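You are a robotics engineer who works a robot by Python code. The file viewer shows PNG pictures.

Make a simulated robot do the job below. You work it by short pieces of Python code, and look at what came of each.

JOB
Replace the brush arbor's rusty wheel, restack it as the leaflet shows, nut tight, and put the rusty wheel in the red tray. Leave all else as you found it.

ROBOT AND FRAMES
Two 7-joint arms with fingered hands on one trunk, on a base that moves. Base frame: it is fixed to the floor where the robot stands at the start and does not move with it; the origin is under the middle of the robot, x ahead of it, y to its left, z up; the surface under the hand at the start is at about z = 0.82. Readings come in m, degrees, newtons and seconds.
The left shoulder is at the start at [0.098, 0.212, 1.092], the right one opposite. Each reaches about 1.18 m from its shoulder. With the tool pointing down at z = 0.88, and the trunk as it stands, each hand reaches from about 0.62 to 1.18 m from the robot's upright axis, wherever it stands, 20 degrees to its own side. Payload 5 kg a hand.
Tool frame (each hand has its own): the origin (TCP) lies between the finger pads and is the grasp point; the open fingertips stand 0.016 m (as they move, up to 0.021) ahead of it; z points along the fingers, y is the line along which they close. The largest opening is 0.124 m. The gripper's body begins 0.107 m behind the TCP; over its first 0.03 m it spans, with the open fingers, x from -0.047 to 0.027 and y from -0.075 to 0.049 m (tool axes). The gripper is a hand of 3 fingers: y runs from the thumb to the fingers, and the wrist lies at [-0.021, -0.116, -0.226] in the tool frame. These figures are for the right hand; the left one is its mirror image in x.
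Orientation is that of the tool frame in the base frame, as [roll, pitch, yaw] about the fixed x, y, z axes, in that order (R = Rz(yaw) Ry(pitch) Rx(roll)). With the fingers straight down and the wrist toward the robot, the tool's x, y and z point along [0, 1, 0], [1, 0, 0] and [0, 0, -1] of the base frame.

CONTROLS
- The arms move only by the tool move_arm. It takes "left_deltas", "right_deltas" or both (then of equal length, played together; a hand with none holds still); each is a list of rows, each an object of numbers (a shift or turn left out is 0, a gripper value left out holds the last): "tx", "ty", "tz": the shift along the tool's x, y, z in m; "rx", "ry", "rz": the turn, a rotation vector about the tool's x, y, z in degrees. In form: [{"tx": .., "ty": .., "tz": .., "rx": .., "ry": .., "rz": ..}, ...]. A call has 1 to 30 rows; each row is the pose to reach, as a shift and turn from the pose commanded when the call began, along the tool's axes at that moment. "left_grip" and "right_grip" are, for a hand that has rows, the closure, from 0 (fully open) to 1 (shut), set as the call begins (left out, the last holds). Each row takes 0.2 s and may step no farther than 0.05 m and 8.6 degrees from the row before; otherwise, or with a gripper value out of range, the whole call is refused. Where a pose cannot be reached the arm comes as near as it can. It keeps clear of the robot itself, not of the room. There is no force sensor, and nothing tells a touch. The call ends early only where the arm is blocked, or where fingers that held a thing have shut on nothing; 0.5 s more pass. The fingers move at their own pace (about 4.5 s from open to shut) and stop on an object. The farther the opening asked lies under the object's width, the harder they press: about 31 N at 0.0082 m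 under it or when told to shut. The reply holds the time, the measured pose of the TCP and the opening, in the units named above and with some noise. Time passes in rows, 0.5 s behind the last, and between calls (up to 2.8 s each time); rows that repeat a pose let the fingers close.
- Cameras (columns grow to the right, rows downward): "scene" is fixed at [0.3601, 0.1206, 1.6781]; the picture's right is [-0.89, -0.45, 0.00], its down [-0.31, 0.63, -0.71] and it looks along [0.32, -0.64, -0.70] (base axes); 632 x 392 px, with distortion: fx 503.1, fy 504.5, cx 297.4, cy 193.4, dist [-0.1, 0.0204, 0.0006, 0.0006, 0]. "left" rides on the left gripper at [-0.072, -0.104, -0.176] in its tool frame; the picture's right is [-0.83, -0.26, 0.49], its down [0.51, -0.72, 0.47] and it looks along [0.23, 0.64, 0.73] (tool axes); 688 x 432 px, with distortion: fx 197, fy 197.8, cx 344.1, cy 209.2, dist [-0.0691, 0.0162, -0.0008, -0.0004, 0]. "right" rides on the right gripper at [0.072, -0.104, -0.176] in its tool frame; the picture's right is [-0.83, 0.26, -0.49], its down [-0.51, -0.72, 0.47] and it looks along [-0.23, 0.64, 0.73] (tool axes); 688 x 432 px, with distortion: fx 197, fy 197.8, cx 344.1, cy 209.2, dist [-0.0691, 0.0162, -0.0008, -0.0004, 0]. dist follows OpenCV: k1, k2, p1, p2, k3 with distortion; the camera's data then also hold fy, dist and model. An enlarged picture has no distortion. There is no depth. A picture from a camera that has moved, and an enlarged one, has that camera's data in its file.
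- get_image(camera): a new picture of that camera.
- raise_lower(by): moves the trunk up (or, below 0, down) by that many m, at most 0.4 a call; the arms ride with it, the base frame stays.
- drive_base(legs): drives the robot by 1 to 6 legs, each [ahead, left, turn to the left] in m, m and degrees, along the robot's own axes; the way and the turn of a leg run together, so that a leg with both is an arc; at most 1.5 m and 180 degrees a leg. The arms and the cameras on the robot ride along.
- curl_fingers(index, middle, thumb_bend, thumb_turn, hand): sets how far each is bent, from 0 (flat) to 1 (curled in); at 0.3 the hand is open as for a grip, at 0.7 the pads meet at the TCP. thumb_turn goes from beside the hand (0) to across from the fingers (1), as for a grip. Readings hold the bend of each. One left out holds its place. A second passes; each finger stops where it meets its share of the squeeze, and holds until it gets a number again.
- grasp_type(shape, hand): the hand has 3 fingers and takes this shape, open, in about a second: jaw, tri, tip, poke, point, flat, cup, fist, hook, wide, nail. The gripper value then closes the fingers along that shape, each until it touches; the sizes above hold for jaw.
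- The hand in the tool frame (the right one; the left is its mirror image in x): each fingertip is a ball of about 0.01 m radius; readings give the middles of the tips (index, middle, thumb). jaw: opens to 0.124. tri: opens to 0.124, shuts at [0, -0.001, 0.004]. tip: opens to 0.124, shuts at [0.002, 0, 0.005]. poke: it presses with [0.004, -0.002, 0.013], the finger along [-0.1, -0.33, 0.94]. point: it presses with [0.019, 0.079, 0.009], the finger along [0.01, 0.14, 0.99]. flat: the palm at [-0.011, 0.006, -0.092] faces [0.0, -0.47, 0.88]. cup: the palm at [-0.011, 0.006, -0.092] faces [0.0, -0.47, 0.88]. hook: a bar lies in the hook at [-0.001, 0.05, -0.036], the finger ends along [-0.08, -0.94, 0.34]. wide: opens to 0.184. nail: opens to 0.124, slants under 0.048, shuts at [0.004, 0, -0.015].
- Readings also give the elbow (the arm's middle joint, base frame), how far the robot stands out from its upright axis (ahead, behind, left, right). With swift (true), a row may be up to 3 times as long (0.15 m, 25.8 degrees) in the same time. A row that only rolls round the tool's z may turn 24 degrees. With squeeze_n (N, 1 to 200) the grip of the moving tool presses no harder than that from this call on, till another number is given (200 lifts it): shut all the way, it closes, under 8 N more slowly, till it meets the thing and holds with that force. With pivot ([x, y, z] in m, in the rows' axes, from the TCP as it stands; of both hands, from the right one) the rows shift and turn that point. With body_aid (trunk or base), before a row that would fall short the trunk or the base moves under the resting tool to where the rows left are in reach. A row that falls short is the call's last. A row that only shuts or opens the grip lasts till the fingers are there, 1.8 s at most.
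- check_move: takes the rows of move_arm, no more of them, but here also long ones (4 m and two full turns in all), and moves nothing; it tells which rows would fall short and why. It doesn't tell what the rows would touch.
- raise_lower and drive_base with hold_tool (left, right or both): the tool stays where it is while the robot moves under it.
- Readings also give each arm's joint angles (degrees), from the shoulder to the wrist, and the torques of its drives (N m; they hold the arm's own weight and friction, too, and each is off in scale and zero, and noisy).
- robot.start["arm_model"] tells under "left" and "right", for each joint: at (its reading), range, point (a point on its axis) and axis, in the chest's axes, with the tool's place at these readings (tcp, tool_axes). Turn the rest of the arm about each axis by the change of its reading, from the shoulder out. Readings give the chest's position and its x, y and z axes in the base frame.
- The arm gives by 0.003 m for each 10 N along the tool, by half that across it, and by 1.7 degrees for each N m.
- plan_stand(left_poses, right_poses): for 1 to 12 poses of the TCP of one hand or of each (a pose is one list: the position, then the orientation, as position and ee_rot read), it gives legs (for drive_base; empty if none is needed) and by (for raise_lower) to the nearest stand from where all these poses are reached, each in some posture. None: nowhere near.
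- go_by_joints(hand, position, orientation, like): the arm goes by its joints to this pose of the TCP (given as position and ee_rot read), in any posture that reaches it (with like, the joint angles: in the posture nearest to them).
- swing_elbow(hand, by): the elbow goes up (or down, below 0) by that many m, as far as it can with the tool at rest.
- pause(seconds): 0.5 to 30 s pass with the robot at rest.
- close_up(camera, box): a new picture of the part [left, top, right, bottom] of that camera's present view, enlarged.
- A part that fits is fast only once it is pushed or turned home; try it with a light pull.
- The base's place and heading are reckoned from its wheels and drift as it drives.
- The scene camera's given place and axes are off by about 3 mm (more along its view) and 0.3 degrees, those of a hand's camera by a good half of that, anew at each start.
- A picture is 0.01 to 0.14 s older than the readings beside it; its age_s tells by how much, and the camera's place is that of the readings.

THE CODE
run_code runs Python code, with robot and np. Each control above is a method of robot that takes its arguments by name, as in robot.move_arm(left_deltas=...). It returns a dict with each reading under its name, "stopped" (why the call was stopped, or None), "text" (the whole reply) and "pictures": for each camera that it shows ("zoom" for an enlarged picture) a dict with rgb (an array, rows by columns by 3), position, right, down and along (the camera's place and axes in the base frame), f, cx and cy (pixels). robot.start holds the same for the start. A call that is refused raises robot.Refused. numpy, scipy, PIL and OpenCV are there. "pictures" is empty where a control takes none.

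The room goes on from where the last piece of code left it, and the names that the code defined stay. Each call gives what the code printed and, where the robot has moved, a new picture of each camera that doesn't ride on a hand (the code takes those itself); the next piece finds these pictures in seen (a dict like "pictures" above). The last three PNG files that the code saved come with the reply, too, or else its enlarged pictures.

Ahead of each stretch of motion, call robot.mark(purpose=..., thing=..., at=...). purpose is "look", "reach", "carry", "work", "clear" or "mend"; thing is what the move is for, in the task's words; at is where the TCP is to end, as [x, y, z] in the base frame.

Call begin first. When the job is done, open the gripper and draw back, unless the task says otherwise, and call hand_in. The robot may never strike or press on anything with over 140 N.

Request:
begin()

```text
The code runs in /workdir/runs/start0.
t: 0.0
left_position: [0.7567, -0.069, 1.103]
left_ee_rot: [180.0, -0.1, 90.0]
left_width: 0.1236
left_shape: jaw
left_bend: [0.3, 0.3, 0.3, 0.97]
left_fingertips: [[-0.0102, 0.0714, 0.0039], [0.0154, 0.0724, 0.0053], [-0.0005, -0.0716, 0.0021]]
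left_joint angles: [120.0, 14.2, -52.4, 100.1, 48.9, -115.2, 62.0]
left_joint torques: [46.55, -4.0, 15.84, 1.91, -1.79, 1.42, 0.02]
left_elbow: [0.5713, 0.3045, 1.0664]
right_position: [0.4151, -0.5552, 1.1244]
right_ee_rot: [180.0, 0.0, 90.1]
right_width: 0.1237
right_shape: jaw
right_bend: [0.3, 0.3, 0.3, 0.97]
right_fingertips: [[0.0085, 0.0712, 0.004], [-0.0155, 0.072, 0.0053], [0.0001, -0.0717, 0.0017]]
right_joint angles: [6.2, 73.2, 83.4, 124.9, 93.7, -106.8, 19.0]
right_joint torques: [6.91, 28.39, 11.74, -3.39, -0.09, 1.27, -0.02]
right_elbow: [0.0494, -0.6811, 1.0003]
trunk travel left (down, up): [-0.281, 0.283]
robot x, y, heading: [-0.0004, 0.0017, 0.0]
stands out: [0.852, 0.296, 0.385, 0.754]
chest position: [0.0822, -0.0004, 1.1029]
chest axes: [[0.8102, 0.0, -0.5862], [0.0, 1.0, 0.0], [0.5862, 0.0, 0.8102]]
at 0 s; pictures: scene
```

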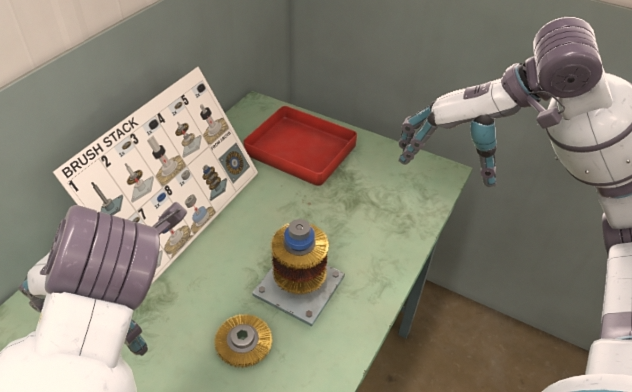

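```python
from PIL import Image
import json
def save(p,name,scale=1):
    im=Image.fromarray(np.asarray(p['rgb']).astype(np.uint8))
    if scale!=1: im=im.resize((int(im.width*scale),int(im.height*scale)),Image.LANCZOS)
    im.save(name)
print(robot.start.keys())
print(robot.start['arm_model'])
r=robot.close_up(camera='scene',box=[40,55,270,290])
print(r['text']); z=r['pictures']['zoom']; print({k:v for k,v in z.items() if k!='rgb'}, z['rgb'].shape)
save(z,'leaf.png')
l=robot.get_image(camera='left'); save(l['pictures']['left'],'l.png',2)
rr=robot.get_image(camera='right'); save(rr['pictures']['right'],'r.png',2)
print({k:v for k,v in l['pictures']['left'].items() if k!='rgb'})
```

```text
dict_keys(['stopped', 'text', 't', 'left_position', 'left_ee_rot', 'left_width', 'left_shape', 'left_bend', 'left_fingertips', 'left_joint angles', 'left_joint torques', 'left_elbow', 'right_position', 'right_ee_rot', 'right_width', 'right_shape', 'right_bend', 'right_fingertips', 'right_joint angles', 'right_joint torques', 'right_elbow', 'trunk travel left (down, up)', 'robot x, y, heading', 'stands out', 'chest position', 'chest axes', 'pictures', 'arm_model'])
{'left': {'at': [119.98, 14.21, -52.42, 100.08, 48.94, -115.17, 62.03], 'range': [[-66.0, 170.0], [-23.0, 147.0], [-147.0, 147.0], [2.0, 144.0], [-164.0, 164.0], [-115.0, 115.0], [-172.0, 172.0]], 'point': [[0.02, 0.1279, 0.0], [0.02, 0.2117, 0.0], [0.1405, 0.2469, 0.0695], [0.4168, 0.3016, 0.2542], [0.4059, 0.1924, 0.3503], [0.3215, -0.0476, 0.5098], [0.3741, -0.0476, 0.4936]], 'axis': [[0.0, -1.0, 0.0], [-0.4997, 0.0, 0.8662], [-0.8397, -0.2455, -0.4844], [0.5257, -0.5912, -0.6117], [0.2811, 0.7994, -0.531], [-0.26, -0.4692, -0.844], [-0.9556, -0.0003, 0.2946]], 'slides': [False, False, False, False, False, False, False],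 'tcp': [0.5475, -0.0689, 0.3949], 'tool_axes': [[-0.0003, 1.0, -0.0002], [0.8104, 0.0004, 0.5859], [0.5859, 0.0001, -0.8104]]}, 'right': {'at': [6.24, 73.15, 83.43, 124.87, 93.66, -106.79, 18.96], 'range': [[-66.0, 170.0], [-23.0, 147.0], [-147.0, 147.0], [2.0, 144.0], [-164.0, 164.0], [-115.0, 115.0], [-172.0, 172.0]], 'point': [[0.02, -0.128, 0.0], [0.02, -0.2117, 0.0], [0.0245, -0.3491, -0.0414], [0.0354, -0.6799, -0.1034], [0.0352, -0.6701, 0.042], [0.0324, -0.5767, 0.3274], [0.0849, -0.5767, 0.3112]], 'axis': [[0.0, -1.0, 0.0], [-0.9941, 0.0, -0.1088], [0.0315, -0.9571, -0.2881], [-0.9994, -0.0332, 0.0008], [-0.0095, 0.311, 0.9504], [0.0956, -0.9458, 0.3105], [0.9557, 0.0, -0.2943]], 'slides': [False, False, False, False, False, False, False], 'tcp': [0.2584, -0.5554, 0.2126], 'tool_axes': [[0.0, 1.0, 0.0], [0.8102, 0.0, 0.5861], [0.5861, 0.0, -0.8102]]}}
1.61 times; it has an f, cx and cy of its own
{'position': array([0.3601, 0.1206, 1.6781]), 'right': array([-0.8942, -0.4476,  0.    ]), 'down': array([-0.3136,  0.6264, -0.7136]), 'along': array([ 0.3194, -0.6382, -0.7005]), 'f': 808.4, 'cx': 552.2, 'cy': 229.9, 'age_s': 0.094} (389, 632, 3)
{'position': array([ 0.6519, -0.1418,  1.2782]), 'right': array([-0.2612, -0.8303, -0.4923]), 'down': array([-0.7225,  0.5063, -0.4708]), 'along': array([ 0.6401,  0.2327, -0.7322]), 'f': 197.0, 'cx': 344.1, 'cy': 209.2, 'fy': 197.8, 'dist': array([-0.0691,  0.0162, -0.0008, -0.0004,  0.    ]), 'model': 'radial', 'age_s': 0.091}
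at 0 s; pictures: leaf.png, l.png, r.png
```

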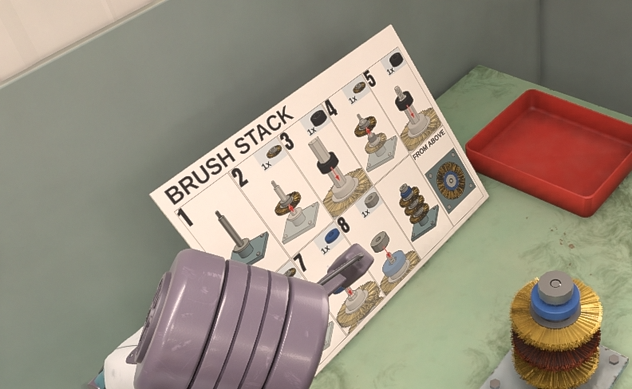

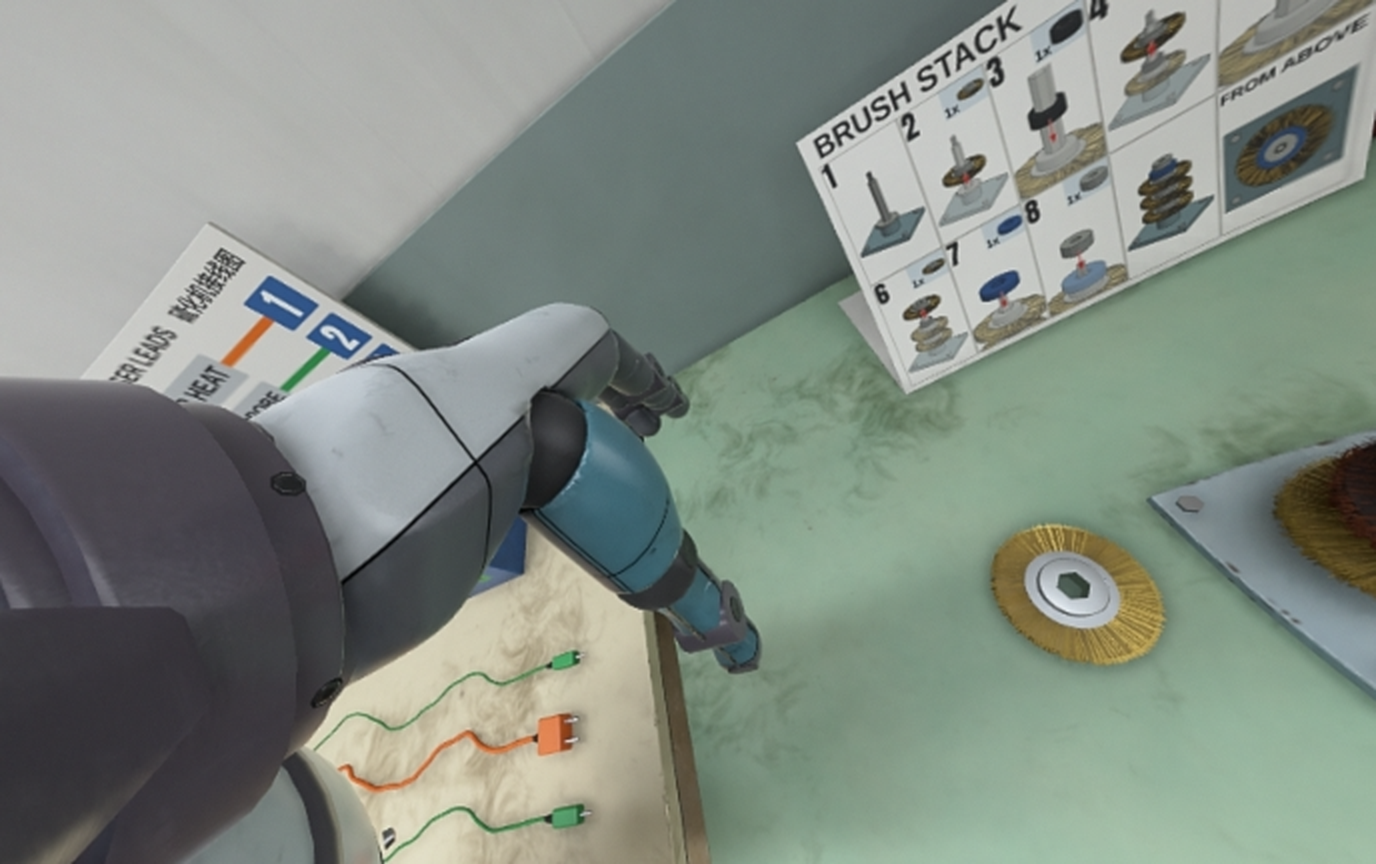

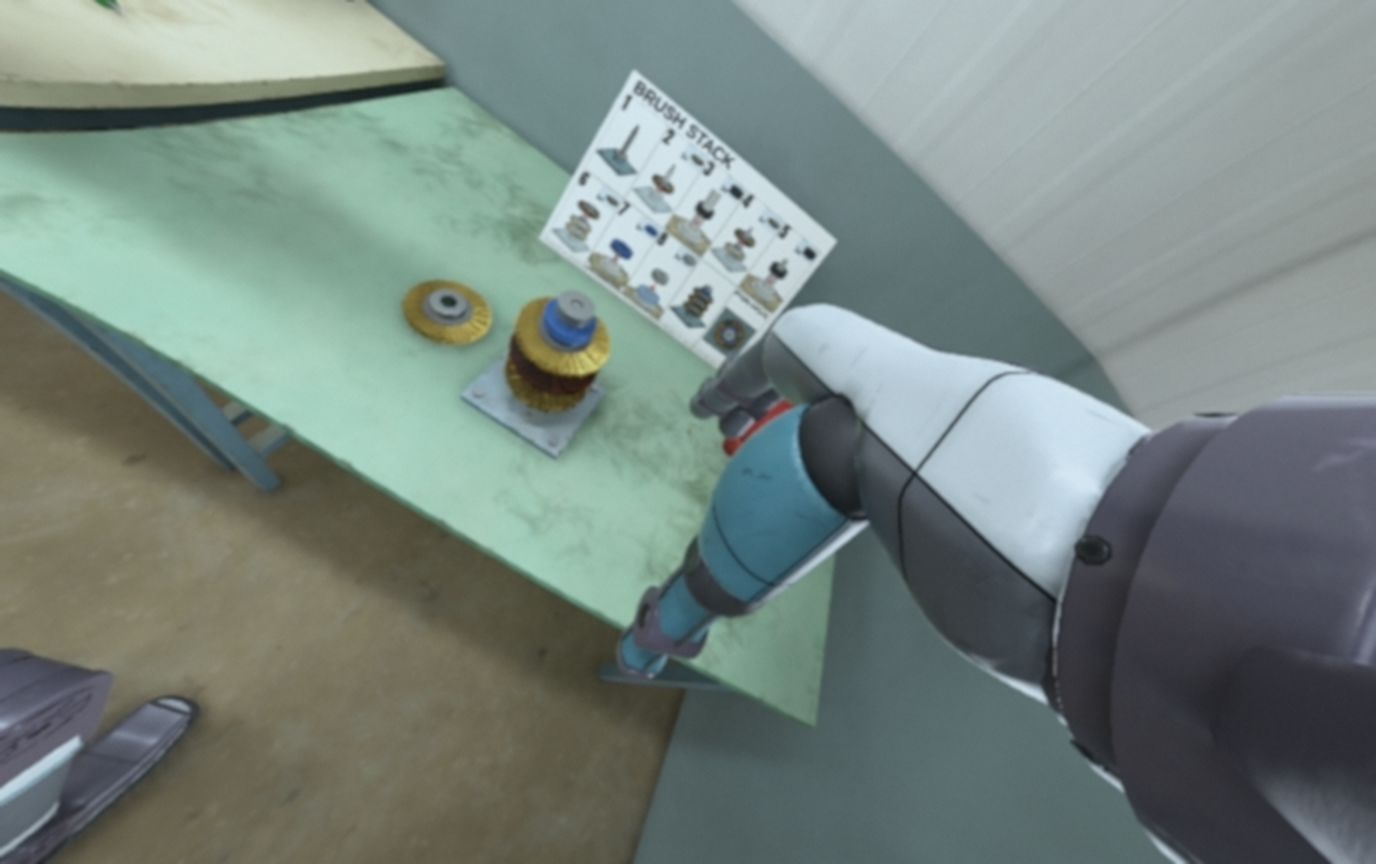

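```python
def zoom(cam,box,name,scale=2):
    r=robot.close_up(camera=cam,box=box); z=r['pictures']['zoom']; save(z,name,scale); print(name,r['text'][:60],z['rgb'].shape); return z
z1=zoom('left',[395,0,555,100],'a.png')
z2=zoom('left',[420,70,620,200],'b.png')
z3=zoom('left',[520,0,688,130],'c.png')
```

```text
a.png 3.85 times; it has an f, cx and cy of its own (433, 688, 3)
b.png 3.11 times; it has an f, cx and cy of its own (433, 688, 3)
c.png 3.04 times; it has an f, cx and cy of its own (433, 688, 3)
at 0 s; pictures: a.png, b.png, c.png
```

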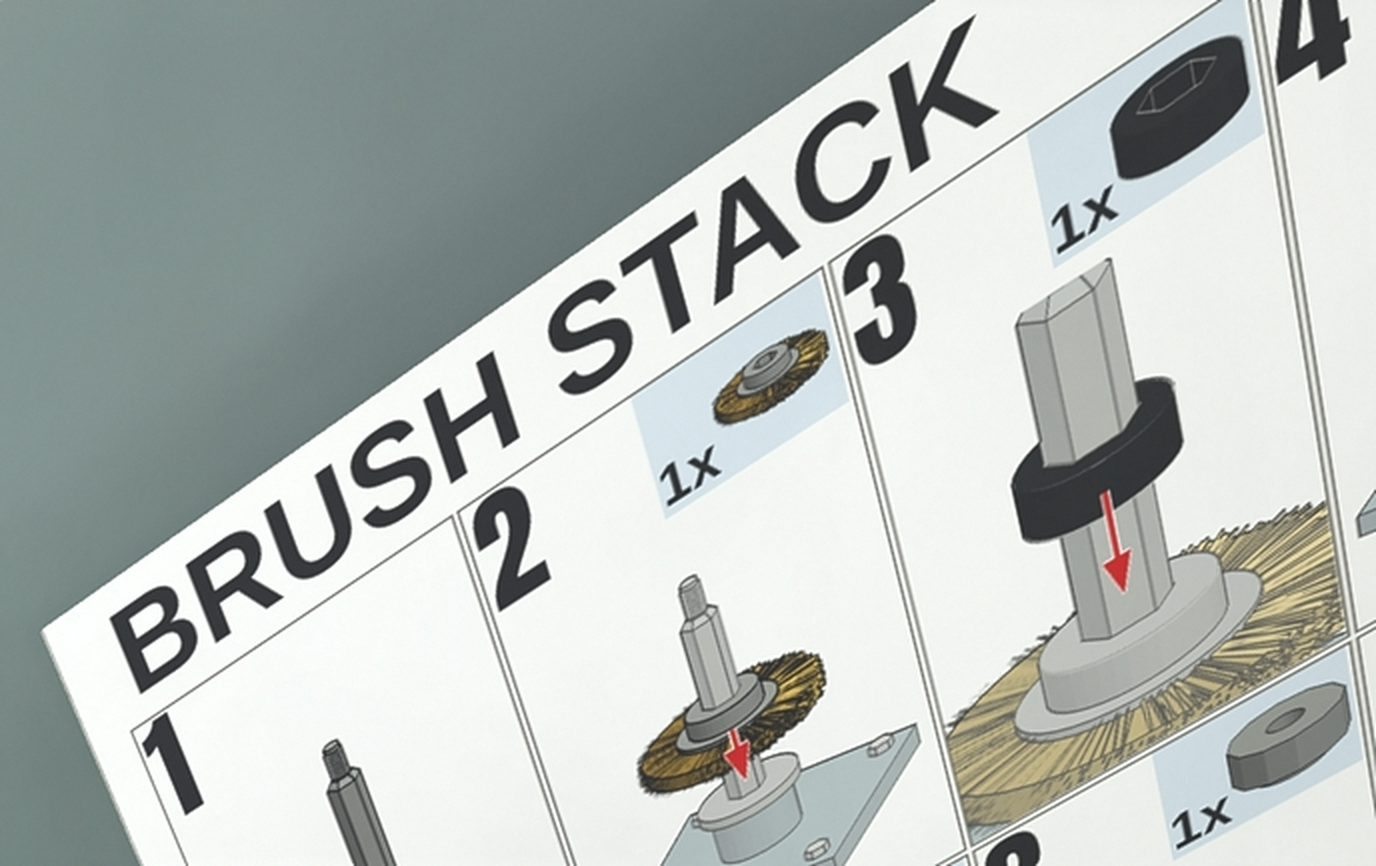

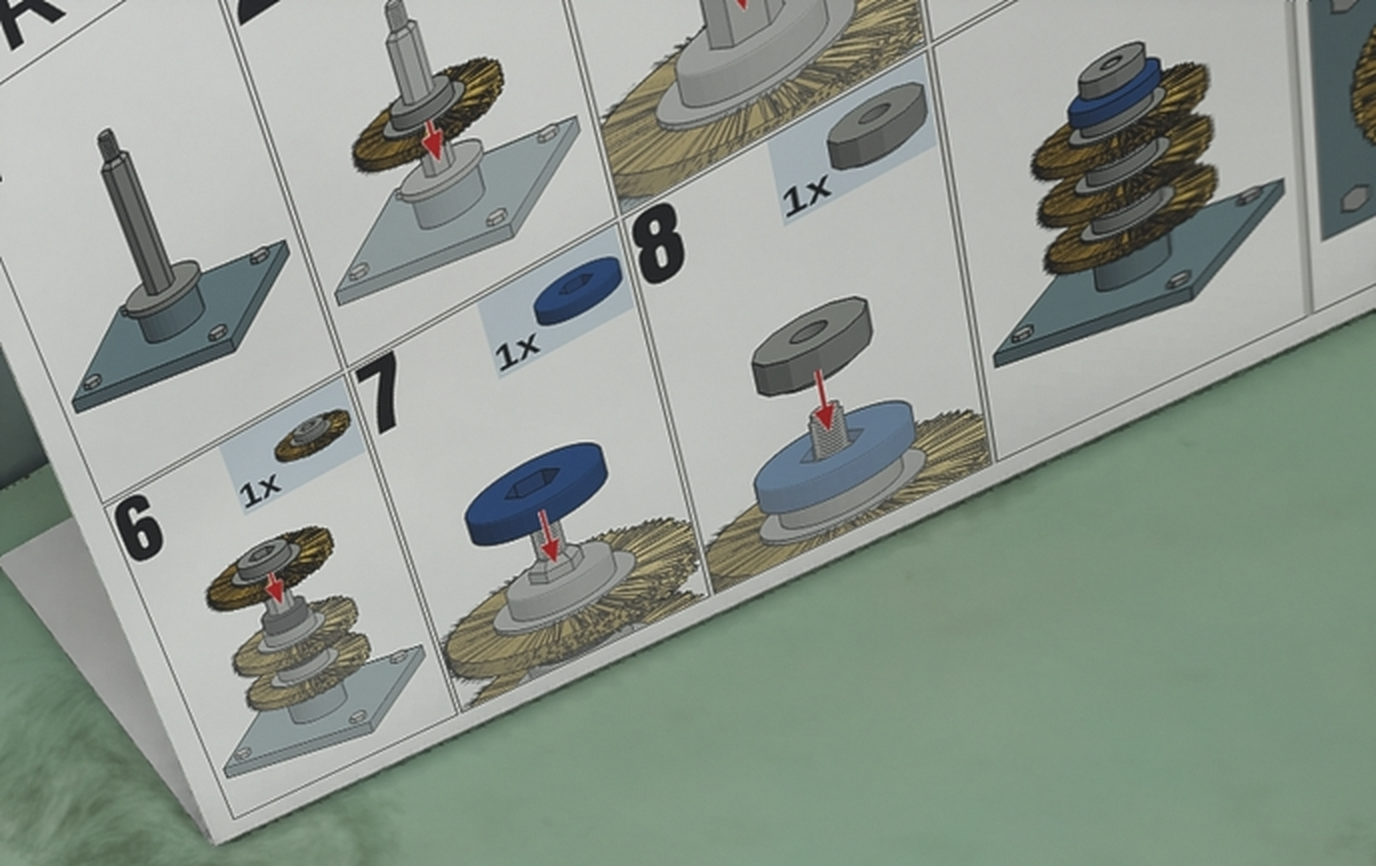

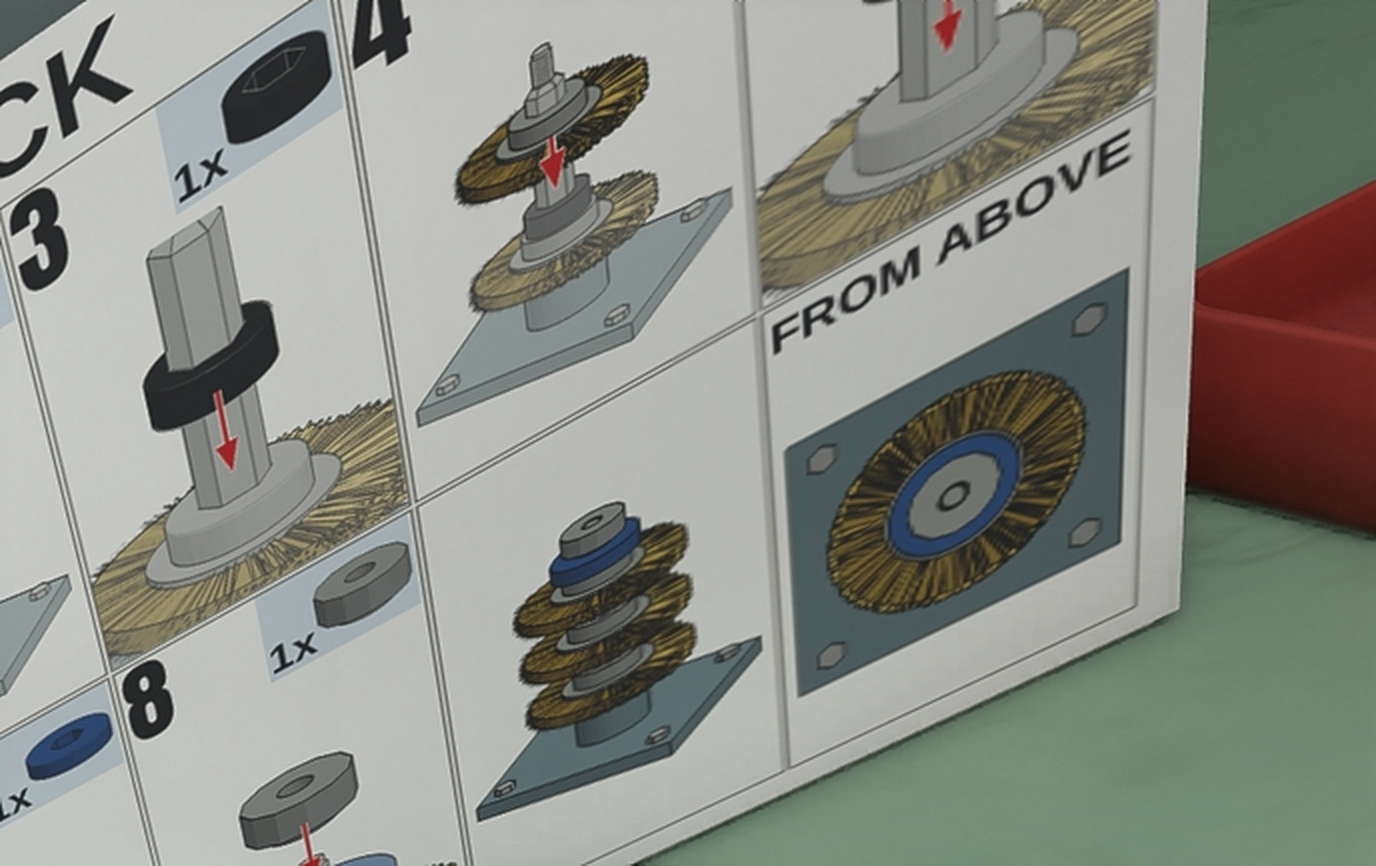

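```python
zs=zoom('scene',[245,210,355,330],'a.png')
zw=zoom('scene',[195,305,295,375],'b.png')
zr=zoom('right',[195,130,320,235],'c.png')
```

```text
a.png 3.22 times; it has an f, cx and cy of its own (389, 632, 3)
b.png 5.38 times; it has an f, cx and cy of its own (389, 632, 3)
c.png 3.97 times; it has an f, cx and cy of its own (433, 688, 3)
at 0 s; pictures: a.png, b.png, c.png
```

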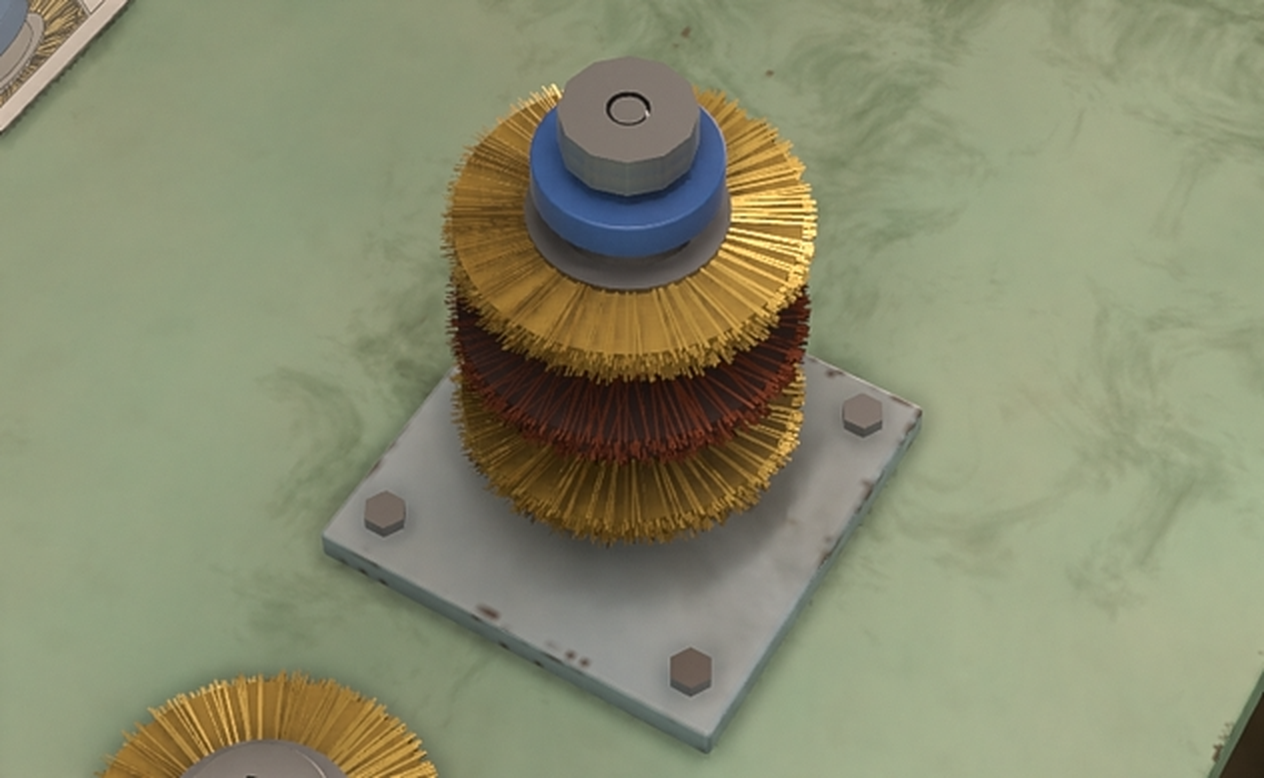

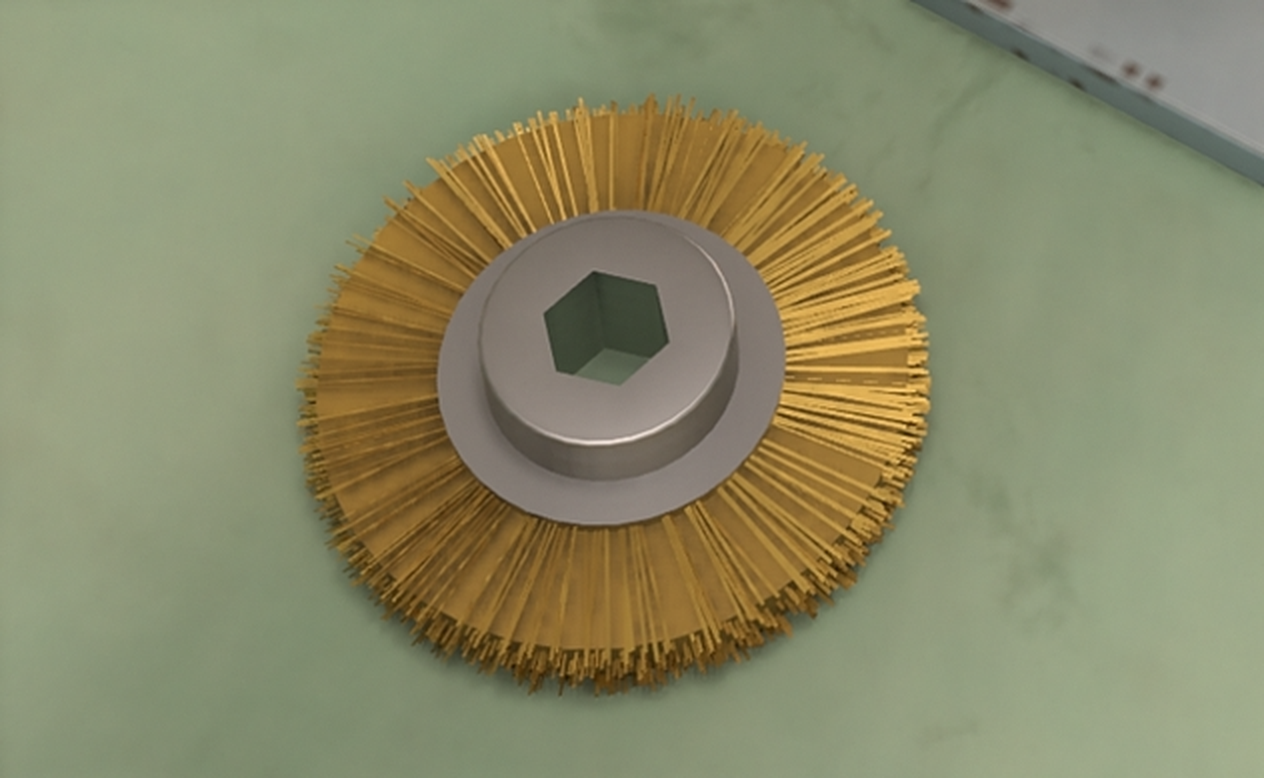

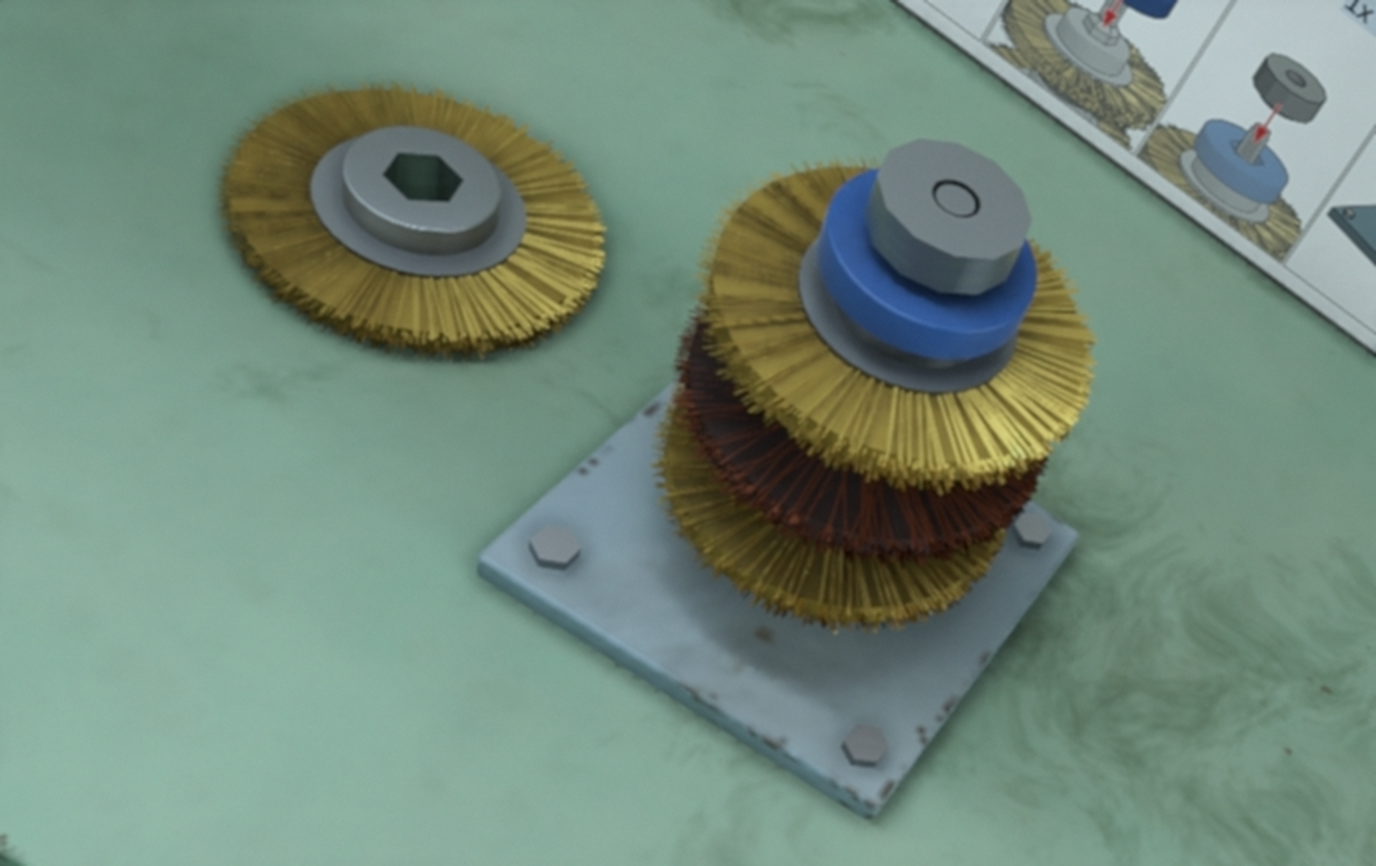

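```python
import cv2
from scipy.spatial.transform import Rotation as Rot
from scipy.optimize import least_squares
def cam(z): return {k:v for k,v in z.items() if k!='rgb'}
def ray(p,u,v,s=1):
    u=(u+0.5)/s-0.5; v=(v+0.5)/s-0.5
    if 'dist' in p:
        K=np.array([[p['f'],0,p['cx']],[0,p.get('fy',p['f']),p['cy']],[0,0,1]])
        x,y=cv2.undistortPointsIter(np.array([[[u,v]]],float),K,np.array(p['dist']),None,None,(3,100,1e-9))[0,0]
    else: x=(u-p['cx'])/p['f']; y=(v-p['cy'])/p['f']
    d=np.array(p['along'])+x*np.array(p['right'])+y*np.array(p['down'])
    return np.array(p['position']),d/np.linalg.norm(d)
def proj(p,P,s=1):
    P=np.atleast_2d(P)-p['position']
    X=np.stack([P@p['right'],P@p['down'],P@p['along']],1)
    if 'dist' in p:
        K=np.array([[p['f'],0,p['cx']],[0,p.get('fy',p['f']),p['cy']],[0,0,1]])
        uv=cv2.projectPoints(X,np.zeros(3),np.zeros(3),K,np.array(p['dist']))[0][:,0]
    else: uv=X[:,:2]/X[:,2:]*p['f']+[p['cx'],p['cy']]
    return (uv+0.5)*s-0.5
def onz(p,u,v,z,s=1):
    o,d=ray(p,u,v,s); return o+d*(z-o[2])/d[2]
def tri(*rs):
    A=np.zeros((3,3));b=np.zeros(3)
    for o,d in rs:
        M=np.eye(3)-np.outer(d,d);A+=M;b+=M@o
    P=np.linalg.solve(A,b)
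    return P,[round(float(np.linalg.norm(np.cross(P-o,d))),4) for o,d in rs]
np.set_printoptions(precision=4,suppress=True,linewidth=150)
print(cam(zs),cam(zr))
print('shaft top',tri(ray(zs,628,109,2),ray(zr,955,199,2)))
print('new wheel top',tri(ray(zw,606,328,2),ray(zr,422,177,2)))
print('bolt',tri(ray(zs,690,666,2),ray(zr,554,545,2)))
print('bolt',tri(ray(zs,862,411,2),ray(zr,865,745,2)))
print('corner',tri(ray(zs,708,738,2),ray(zr,480,558,2)))
print('corner',tri(ray(zs,921,410,2),ray(zr,876,810,2)))
zs6=zoom('scene',[250,205,353,269],'a.png')
zr6=zoom('right',[228,130,338,200],'b.png')
zl6=zoom('left',[483,258,597,334],'c.png')
```

```text
{'position': array([0.3601, 0.1206, 1.6781]), 'right': array([-0.8942, -0.4476,  0.    ]), 'down': array([-0.3136,  0.6264, -0.7136]), 'along': array([ 0.3194, -0.6382, -0.7005]), 'f': 1622.3, 'cx': 307.4, 'cy': -53.6, 'age_s': 0.094} {'position': array([ 0.3105, -0.4825,  1.302 ]), 'right': array([ 0.2618, -0.83  ,  0.4925]), 'down': array([-0.7224, -0.5069, -0.4703]), 'along': array([ 0.64  , -0.2327, -0.7323]), 'f': 782.4, 'cx': 701.1, 'cy': 326.7, 'age_s': 0.105}
shaft top (array([ 0.6269, -0.4205,  1.0016]), [0.0001, 0.0001])
new wheel top (array([ 0.6638, -0.2584,  0.8468]), [0.0003, 0.0003])
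bolt (array([ 0.5755, -0.3612,  0.8371]), [0.0012, 0.0012])
bolt (array([ 0.5675, -0.4714,  0.8346]), [0.0013, 0.0013])
corner (array([ 0.5626, -0.346 ,  0.8301]), [0.0005, 0.0005])
corner (array([ 0.5524, -0.4848,  0.8281]), [0.0012, 0.0012])
a.png 6.07 times; it has an f, cx and cy of its own (389, 632, 3)
b.png 6.00 times; it has an f, cx and cy of its own (433, 688, 3)
c.png 5.15 times; it has an f, cx and cy of its own (433, 688, 3)
at 0 s; pictures: a.png, b.png, c.png
```

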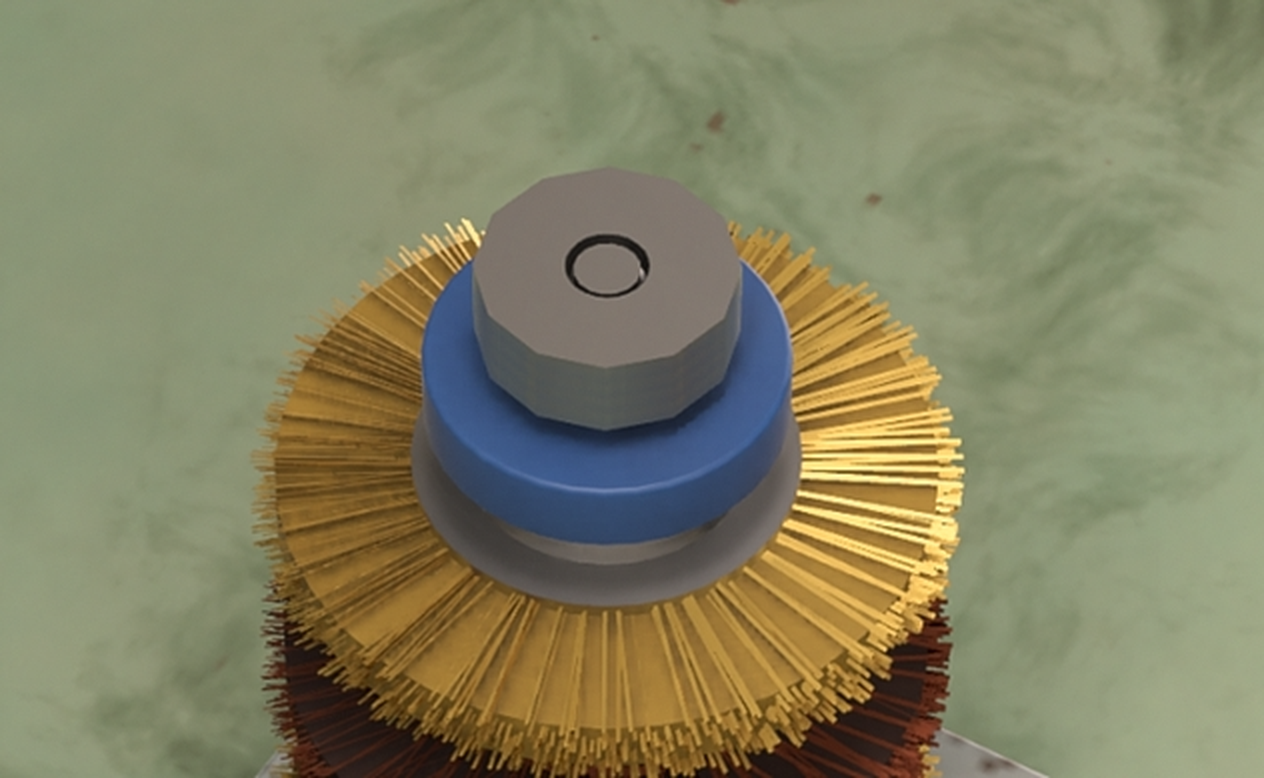

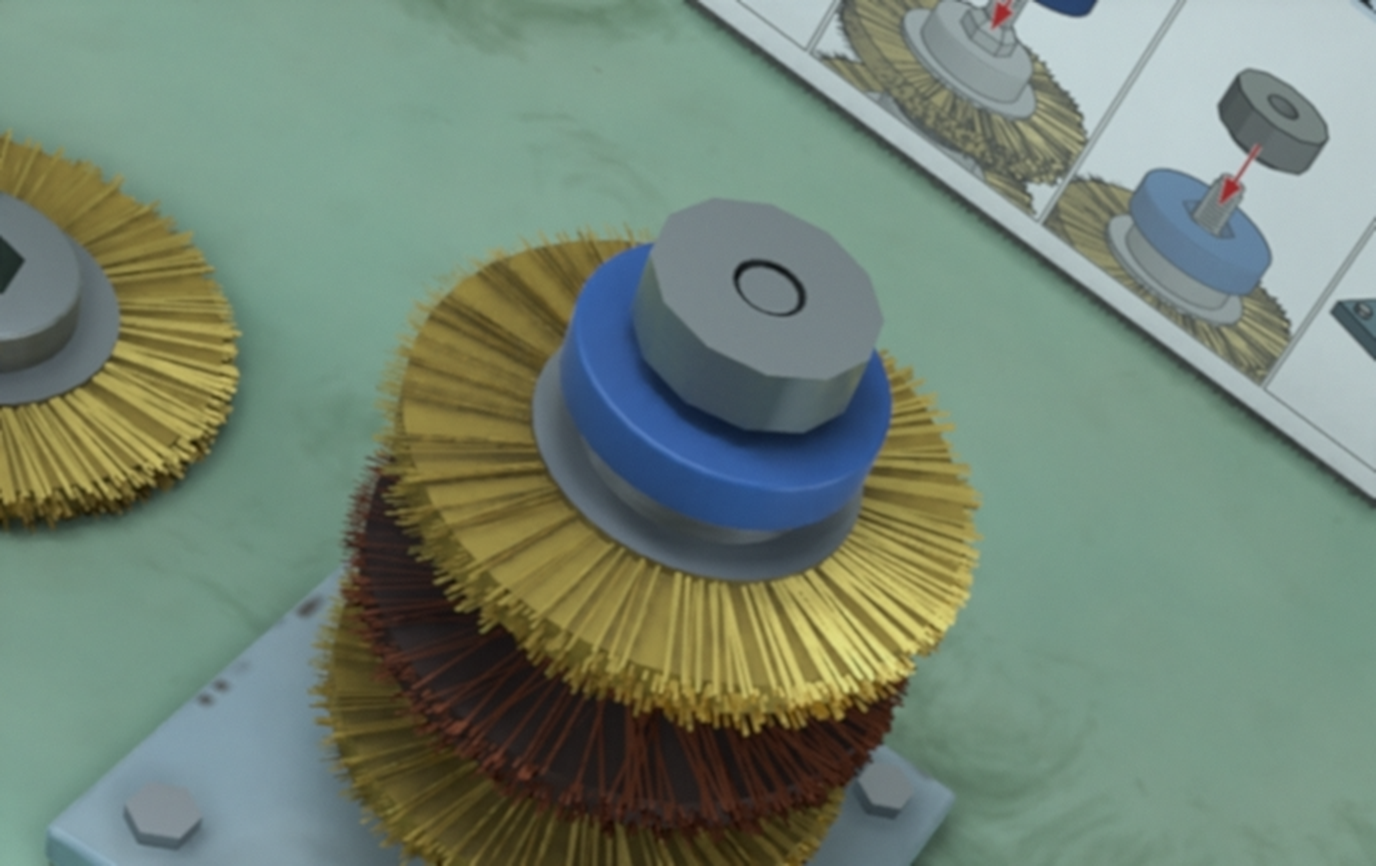

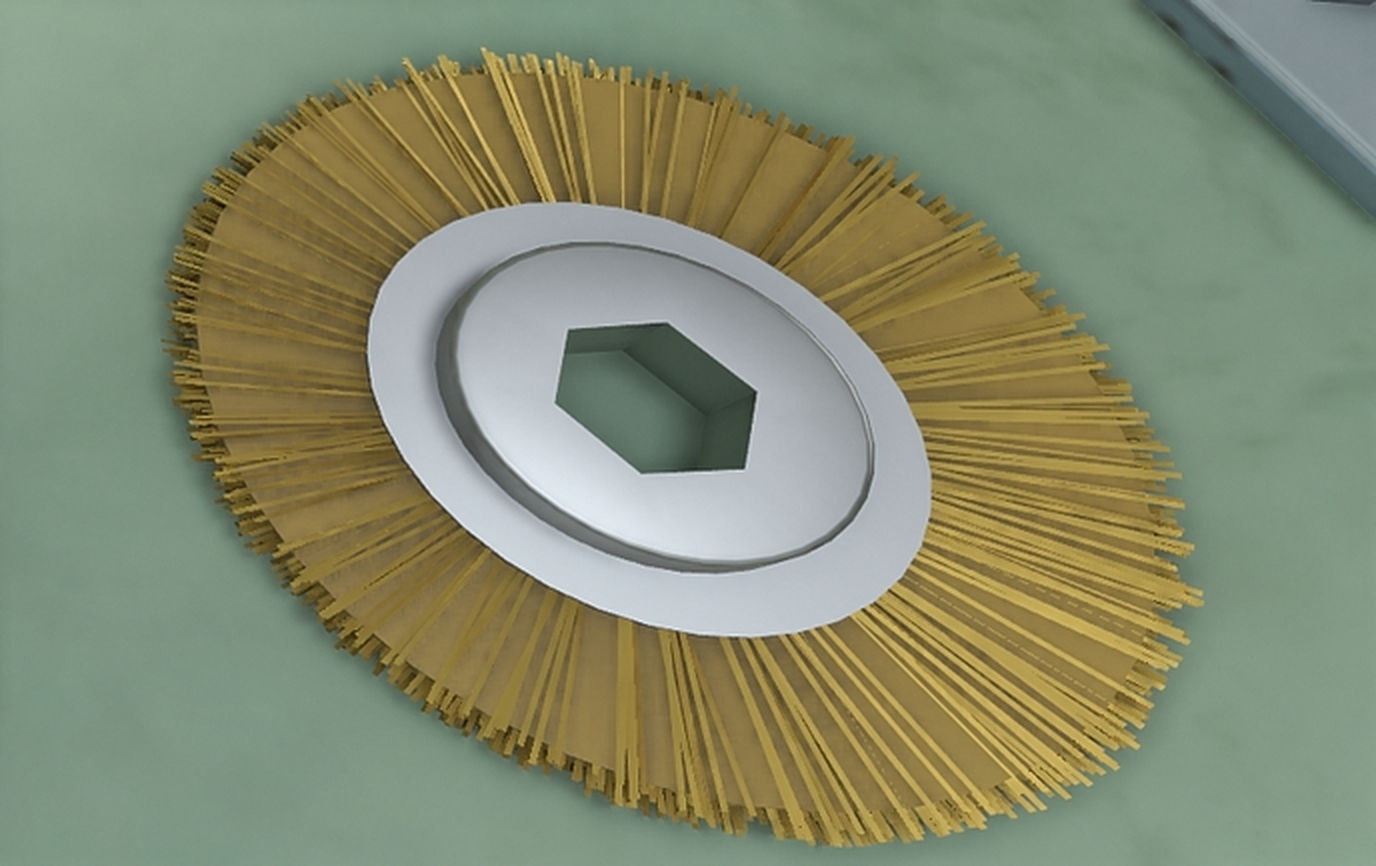

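```python
hx_l=[(568,329),(668,322),(757,391),(745,469),(641,474),(555,402)]
hx_s=[(595,270),(657,284),(669,342),(620,386),(556,372),(544,314)]
cl=np.mean(hx_l,0); cs=np.mean(hx_s,0)
print(tri(ray(zw,*cs,2),ray(zr,422,177,2),ray(zl6,*cl,2)))
print(tri(ray(zr,422,177,2),ray(zl6,*cl,2)),tri(ray(zw,*cs,2),ray(zl6,*cl,2)))
def hexfit(p,pts,z,s=2):
    P=np.array([onz(p,u,v,z,s) for u,v in pts]); c=P.mean(0); d=P-c
    a=np.degrees(np.arctan2(d[:,1],d[:,0])); 
    m=np.degrees(np.angle(np.exp(6j*np.radians(a)).mean()))/6
    return c,np.hypot(d[:,0],d[:,1]),m
print(hexfit(zl6,hx_l,.8455)); print(hexfit(zw,hx_s,.8455))
def circ(p,pts,z,s=2):
    P=np.array([onz(p,u,v,z,s) for u,v in pts])[:,:2]
    r=least_squares(lambda q:np.linalg.norm(P-q[:2],axis=1)-q[2],[*P.mean(0),.02]); return r.x,np.abs(r.fun).max()
def circz(p,pts,xy,z0,s=2):
    def f(q):
        P=np.array([onz(p,u,v,q[0],s) for u,v in pts])[:,:2]
        return np.linalg.norm(P-xy,axis=1)-q[1]
    r=least_squares(f,[z0,.02]); return r.x,np.abs(r.fun).max()
c=onz(zw,*cs,.8455,2)[:2]
print('hub top',circz(zw,[(480,335),(735,320),(610,213),(600,443)],c,.84))
print('hub bottom',circz(zw,[(600,479),(739,360),(484,375)],c,.84))
print('flange',circz(zw,[(437,370),(786,360),(600,525),(620,210)],c,.84))
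print('disc',circz(zw,[(318,390),(910,370),(600,650),(620,110)],c,.84))
print('hex depth',circz(zw,[(603,348)],c,.82), onz(zw,595,270,.8455,2),[onz(zw,603,348,z,2) for z in (.819,.821,.823)])
A=onz(zs6,607.5,265.5,1.0016,2)[:2];print(A)
print('nut top',circz(zs6,[(609,166),(606,366),(473,264),(742,266),(538,352),(675,353)],A,1.0))
print('nut bot',circz(zs6,[(606,430),(538,416),(673,417),(490,378),(724,379)],A,1.0))
print('nut hole',circz(zs6,[(565,265),(650,266),(607,234),(607,297)],A,1.0))
print('blue top',circz(zs6,[(422,350),(793,355),(606,490)],A,1.0))
print('blue bot',circz(zs6,[(606,544),(470,498),(745,498)],A,1.0))
print('hub bot',circz(zs6,[(606,564),(520,541),(690,543)],A,1.0))
print('flange',circz(zs6,[(606,606),(412,460),(802,460)],A,1.0))
print('disc',circz(zs6,[(606,728),(275,470),(938,470)],A,1.0))
print('disc1',circz(zs,[(628,354),(454,220),(803,220)],A,1.0))
for v in (354,438,520): print([ (z,round(np.linalg.norm(onz(zs,628,v,z,2)[:2]-A),4)) for z in np.arange(.87,.97,.004) if abs(np.linalg.norm(onz(zs,628,v,z,2)[:2]-A)-.051)<.003])
S=robot.start['pictures']['scene']
for n,(u,v) in dict(tc1=(472,168),tc2=(250,92),te=(358,390),leafR=(257,172),leafL=(160,278)).items(): print(n,onz(S,u,v,.82))
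for n,(u,v) in dict(a=(284,105),b=(356,132),c=(321,174),d=(243,143)).items(): print(n,onz(S,u,v,.85))
L0=l['pictures']['left'];R0=rr['pictures']['right']
print('leaf TL',tri(ray(S,54,171),ray(L0,797,143,2),ray(R0,634,70,2)))
print('leaf TR',tri(ray(S,198,67),ray(R0,837,240,2)))
print('leaf BL',tri(ray(L0,908,393,2),ray(R0,540,238,2)))
print(onz(L0,680,640,.82,2),onz(L0,712,860,.82,2))
zt=zoom('scene',[225,85,385,195],'a.png')
```

```text
(array([ 0.6634, -0.2595,  0.8477]), [0.0012, 0.0009, 0.0019])
(array([ 0.6629, -0.2602,  0.849 ]), [0.0012, 0.0012]) (array([ 0.6645, -0.2613,  0.8439]), [0.0013, 0.0013])
(array([ 0.664 , -0.262 ,  0.8455]), array([0.0113, 0.0114, 0.0113, 0.0114, 0.0114, 0.0113]), np.float64(12.232734554328447))
(array([ 0.6644, -0.2593,  0.8455]), array([0.0114, 0.0115, 0.0111, 0.0113, 0.0115, 0.0113]), np.float64(12.549125020896826))
hub top (array([0.8461, 0.0217]), np.float64(0.00022821305682521956))
hub bottom (array([0.8343, 0.0219]), np.float64(3.311399310014507e-05))
flange (array([0.8336, 0.0299]), np.float64(0.0001330781894942172))
disc (array([0.8316, 0.051 ]), np.float64(0.0005027523577437534))
hex depth (array([0.8162, 0.0134]), np.float64(9.189706984963353e-09)) [ 0.6719 -0.2678  0.8455] [array([ 0.6726, -0.2677,  0.819 ]), array([ 0.6719, -0.2668,  0.821 ]), array([ 0.6712, -0.2659,  0.823 ])]
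[ 0.6269 -0.4208]
nut top (array([1.0018, 0.0199]), np.float64(8.361542908595643e-05))
nut bot (array([0.9878, 0.0201]), np.float64(8.606954643601561e-05))
nut hole (array([1.0016, 0.0063]), np.float64(2.806775957366406e-05))
blue top (array([0.9834, 0.0278]), np.float64(6.122506597279476e-05))
blue bot (array([0.9715, 0.0283]), np.float64(2.2957793969023005e-05))
hub bot (array([0.9584, 0.0215]), np.float64(2.603168498000255e-05))
flange (array([0.9588, 0.0298]), np.float64(4.511372753932333e-05))
disc (array([0.9564, 0.0508]), np.float64(2.49847313636975e-05))
disc1 (array([0.9558, 0.0503]), np.float64(0.00010723919190119141))
[(np.float64(0.9540000000000001), np.float64(0.0489)), (np.float64(0.9580000000000001), np.float64(0.052))]
[(np.float64(0.914), np.float64(0.0484)), (np.float64(0.918), np.float64(0.0513))]
[(np.float64(0.874), np.float64(0.0488)), (np.float64(0.878), np.float64(0.0516))]
tc1 [ 0.3878 -0.9485  0.82  ]
tc2 [ 1.0812 -0.9937  0.82  ]
te [ 0.4351 -0.2678  0.82  ]
leafR [ 0.8781 -0.6845  0.82  ]
leafL [ 0.8962 -0.3062  0.82  ]
a [ 0.9339 -0.9399  0.85  ]
b [ 0.702  -0.9148  0.85  ]
c [ 0.7163 -0.7201  0.85  ]
d [ 0.9495 -0.7383  0.85  ]
leaf TL (array([ 1.0488, -0.2751,  1.0857]), [0.0014, 0.0021, 0.0015])
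leaf TR (array([ 1.0224, -0.6919,  1.0844]), [0.0026, 0.0026])
leaf BL (array([ 0.8969, -0.2658,  0.8324]), [0.0003, 0.0003])
[0.7597 0.1084 0.82  ] [0.5685 0.1294 0.82  ]
a.png 3.52 times; it has an f, cx and cy of its own (389, 632, 3)
at 0 s; pictures: a.png
```

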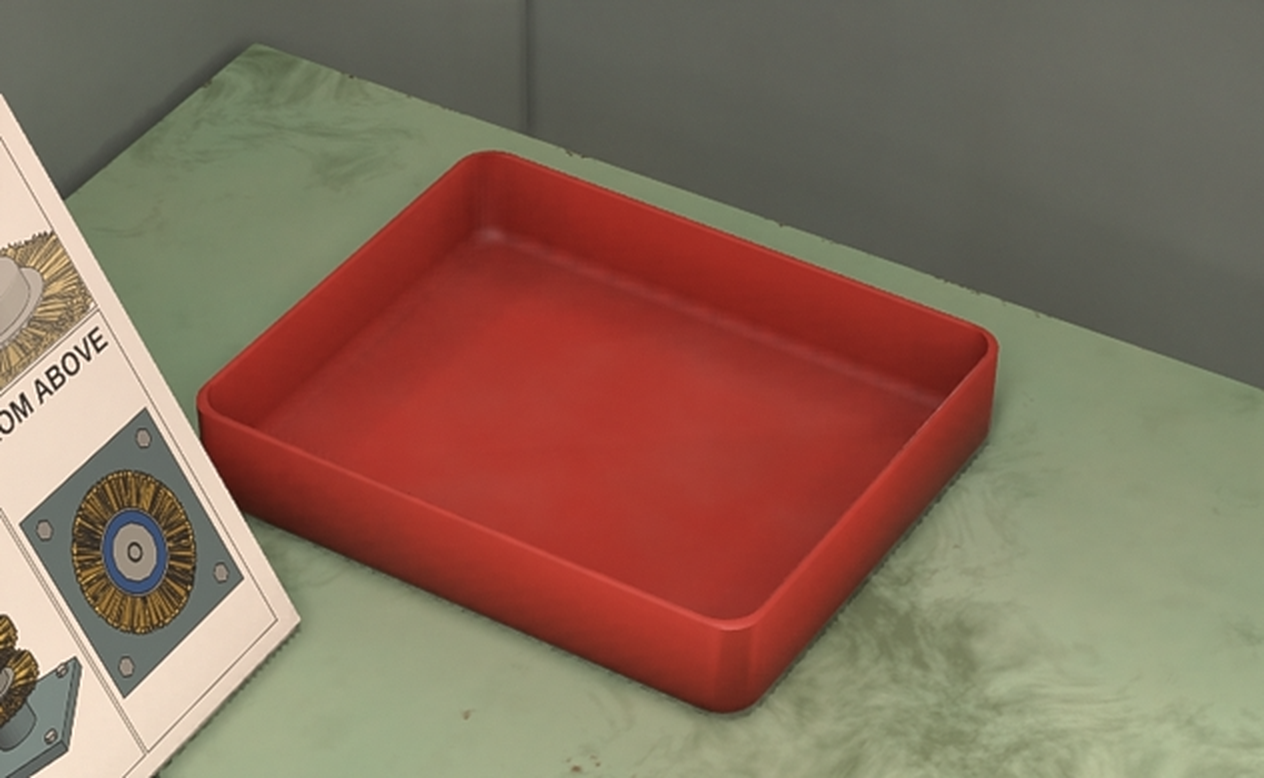

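```python
zh=zoom('scene',[390,60,590,195],'a.png')
def rd(n=1):
    return [robot.get_image(camera='scene') for i in range(n)]
rs=rd(6)
print(rs[0].keys()); print(rs[0]['text'])
for r in rs: print(r.get('t'),r.get('right_position'),r.get('right_ee_rot'),r.get('left_position'))
rs=[robot.get_image(camera='right') for i in range(5)]
for r in rs: print(r['pictures']['right']['position'],r['pictures']['right']['along'])
zf=zoom('right',[290,150,420,345],'b.png')
zf2=zoom('left',[280,160,390,345],'c.png')
```

```text
a.png 2.78 times; it has an f, cx and cy of its own (389, 632, 3)
dict_keys(['stopped', 'text', 'taken', 'pictures'])
taken
None None None None
None None None None
None None None None
None None None None
None None None None
None None None None
[ 0.3105 -0.4825  1.302 ] [ 0.64   -0.2327 -0.7323]
[ 0.3105 -0.4825  1.302 ] [ 0.64   -0.2327 -0.7323]
[ 0.3105 -0.4825  1.302 ] [ 0.64   -0.2327 -0.7323]
[ 0.3105 -0.4825  1.302 ] [ 0.64   -0.2327 -0.7323]
[ 0.3105 -0.4825  1.302 ] [ 0.64   -0.2327 -0.7323]
b.png 2.16 times; it has an f, cx and cy of its own (433, 688, 3)
c.png 2.28 times; it has an f, cx and cy of its own (433, 688, 3)
at 0 s; pictures: a.png, b.png, c.png
```

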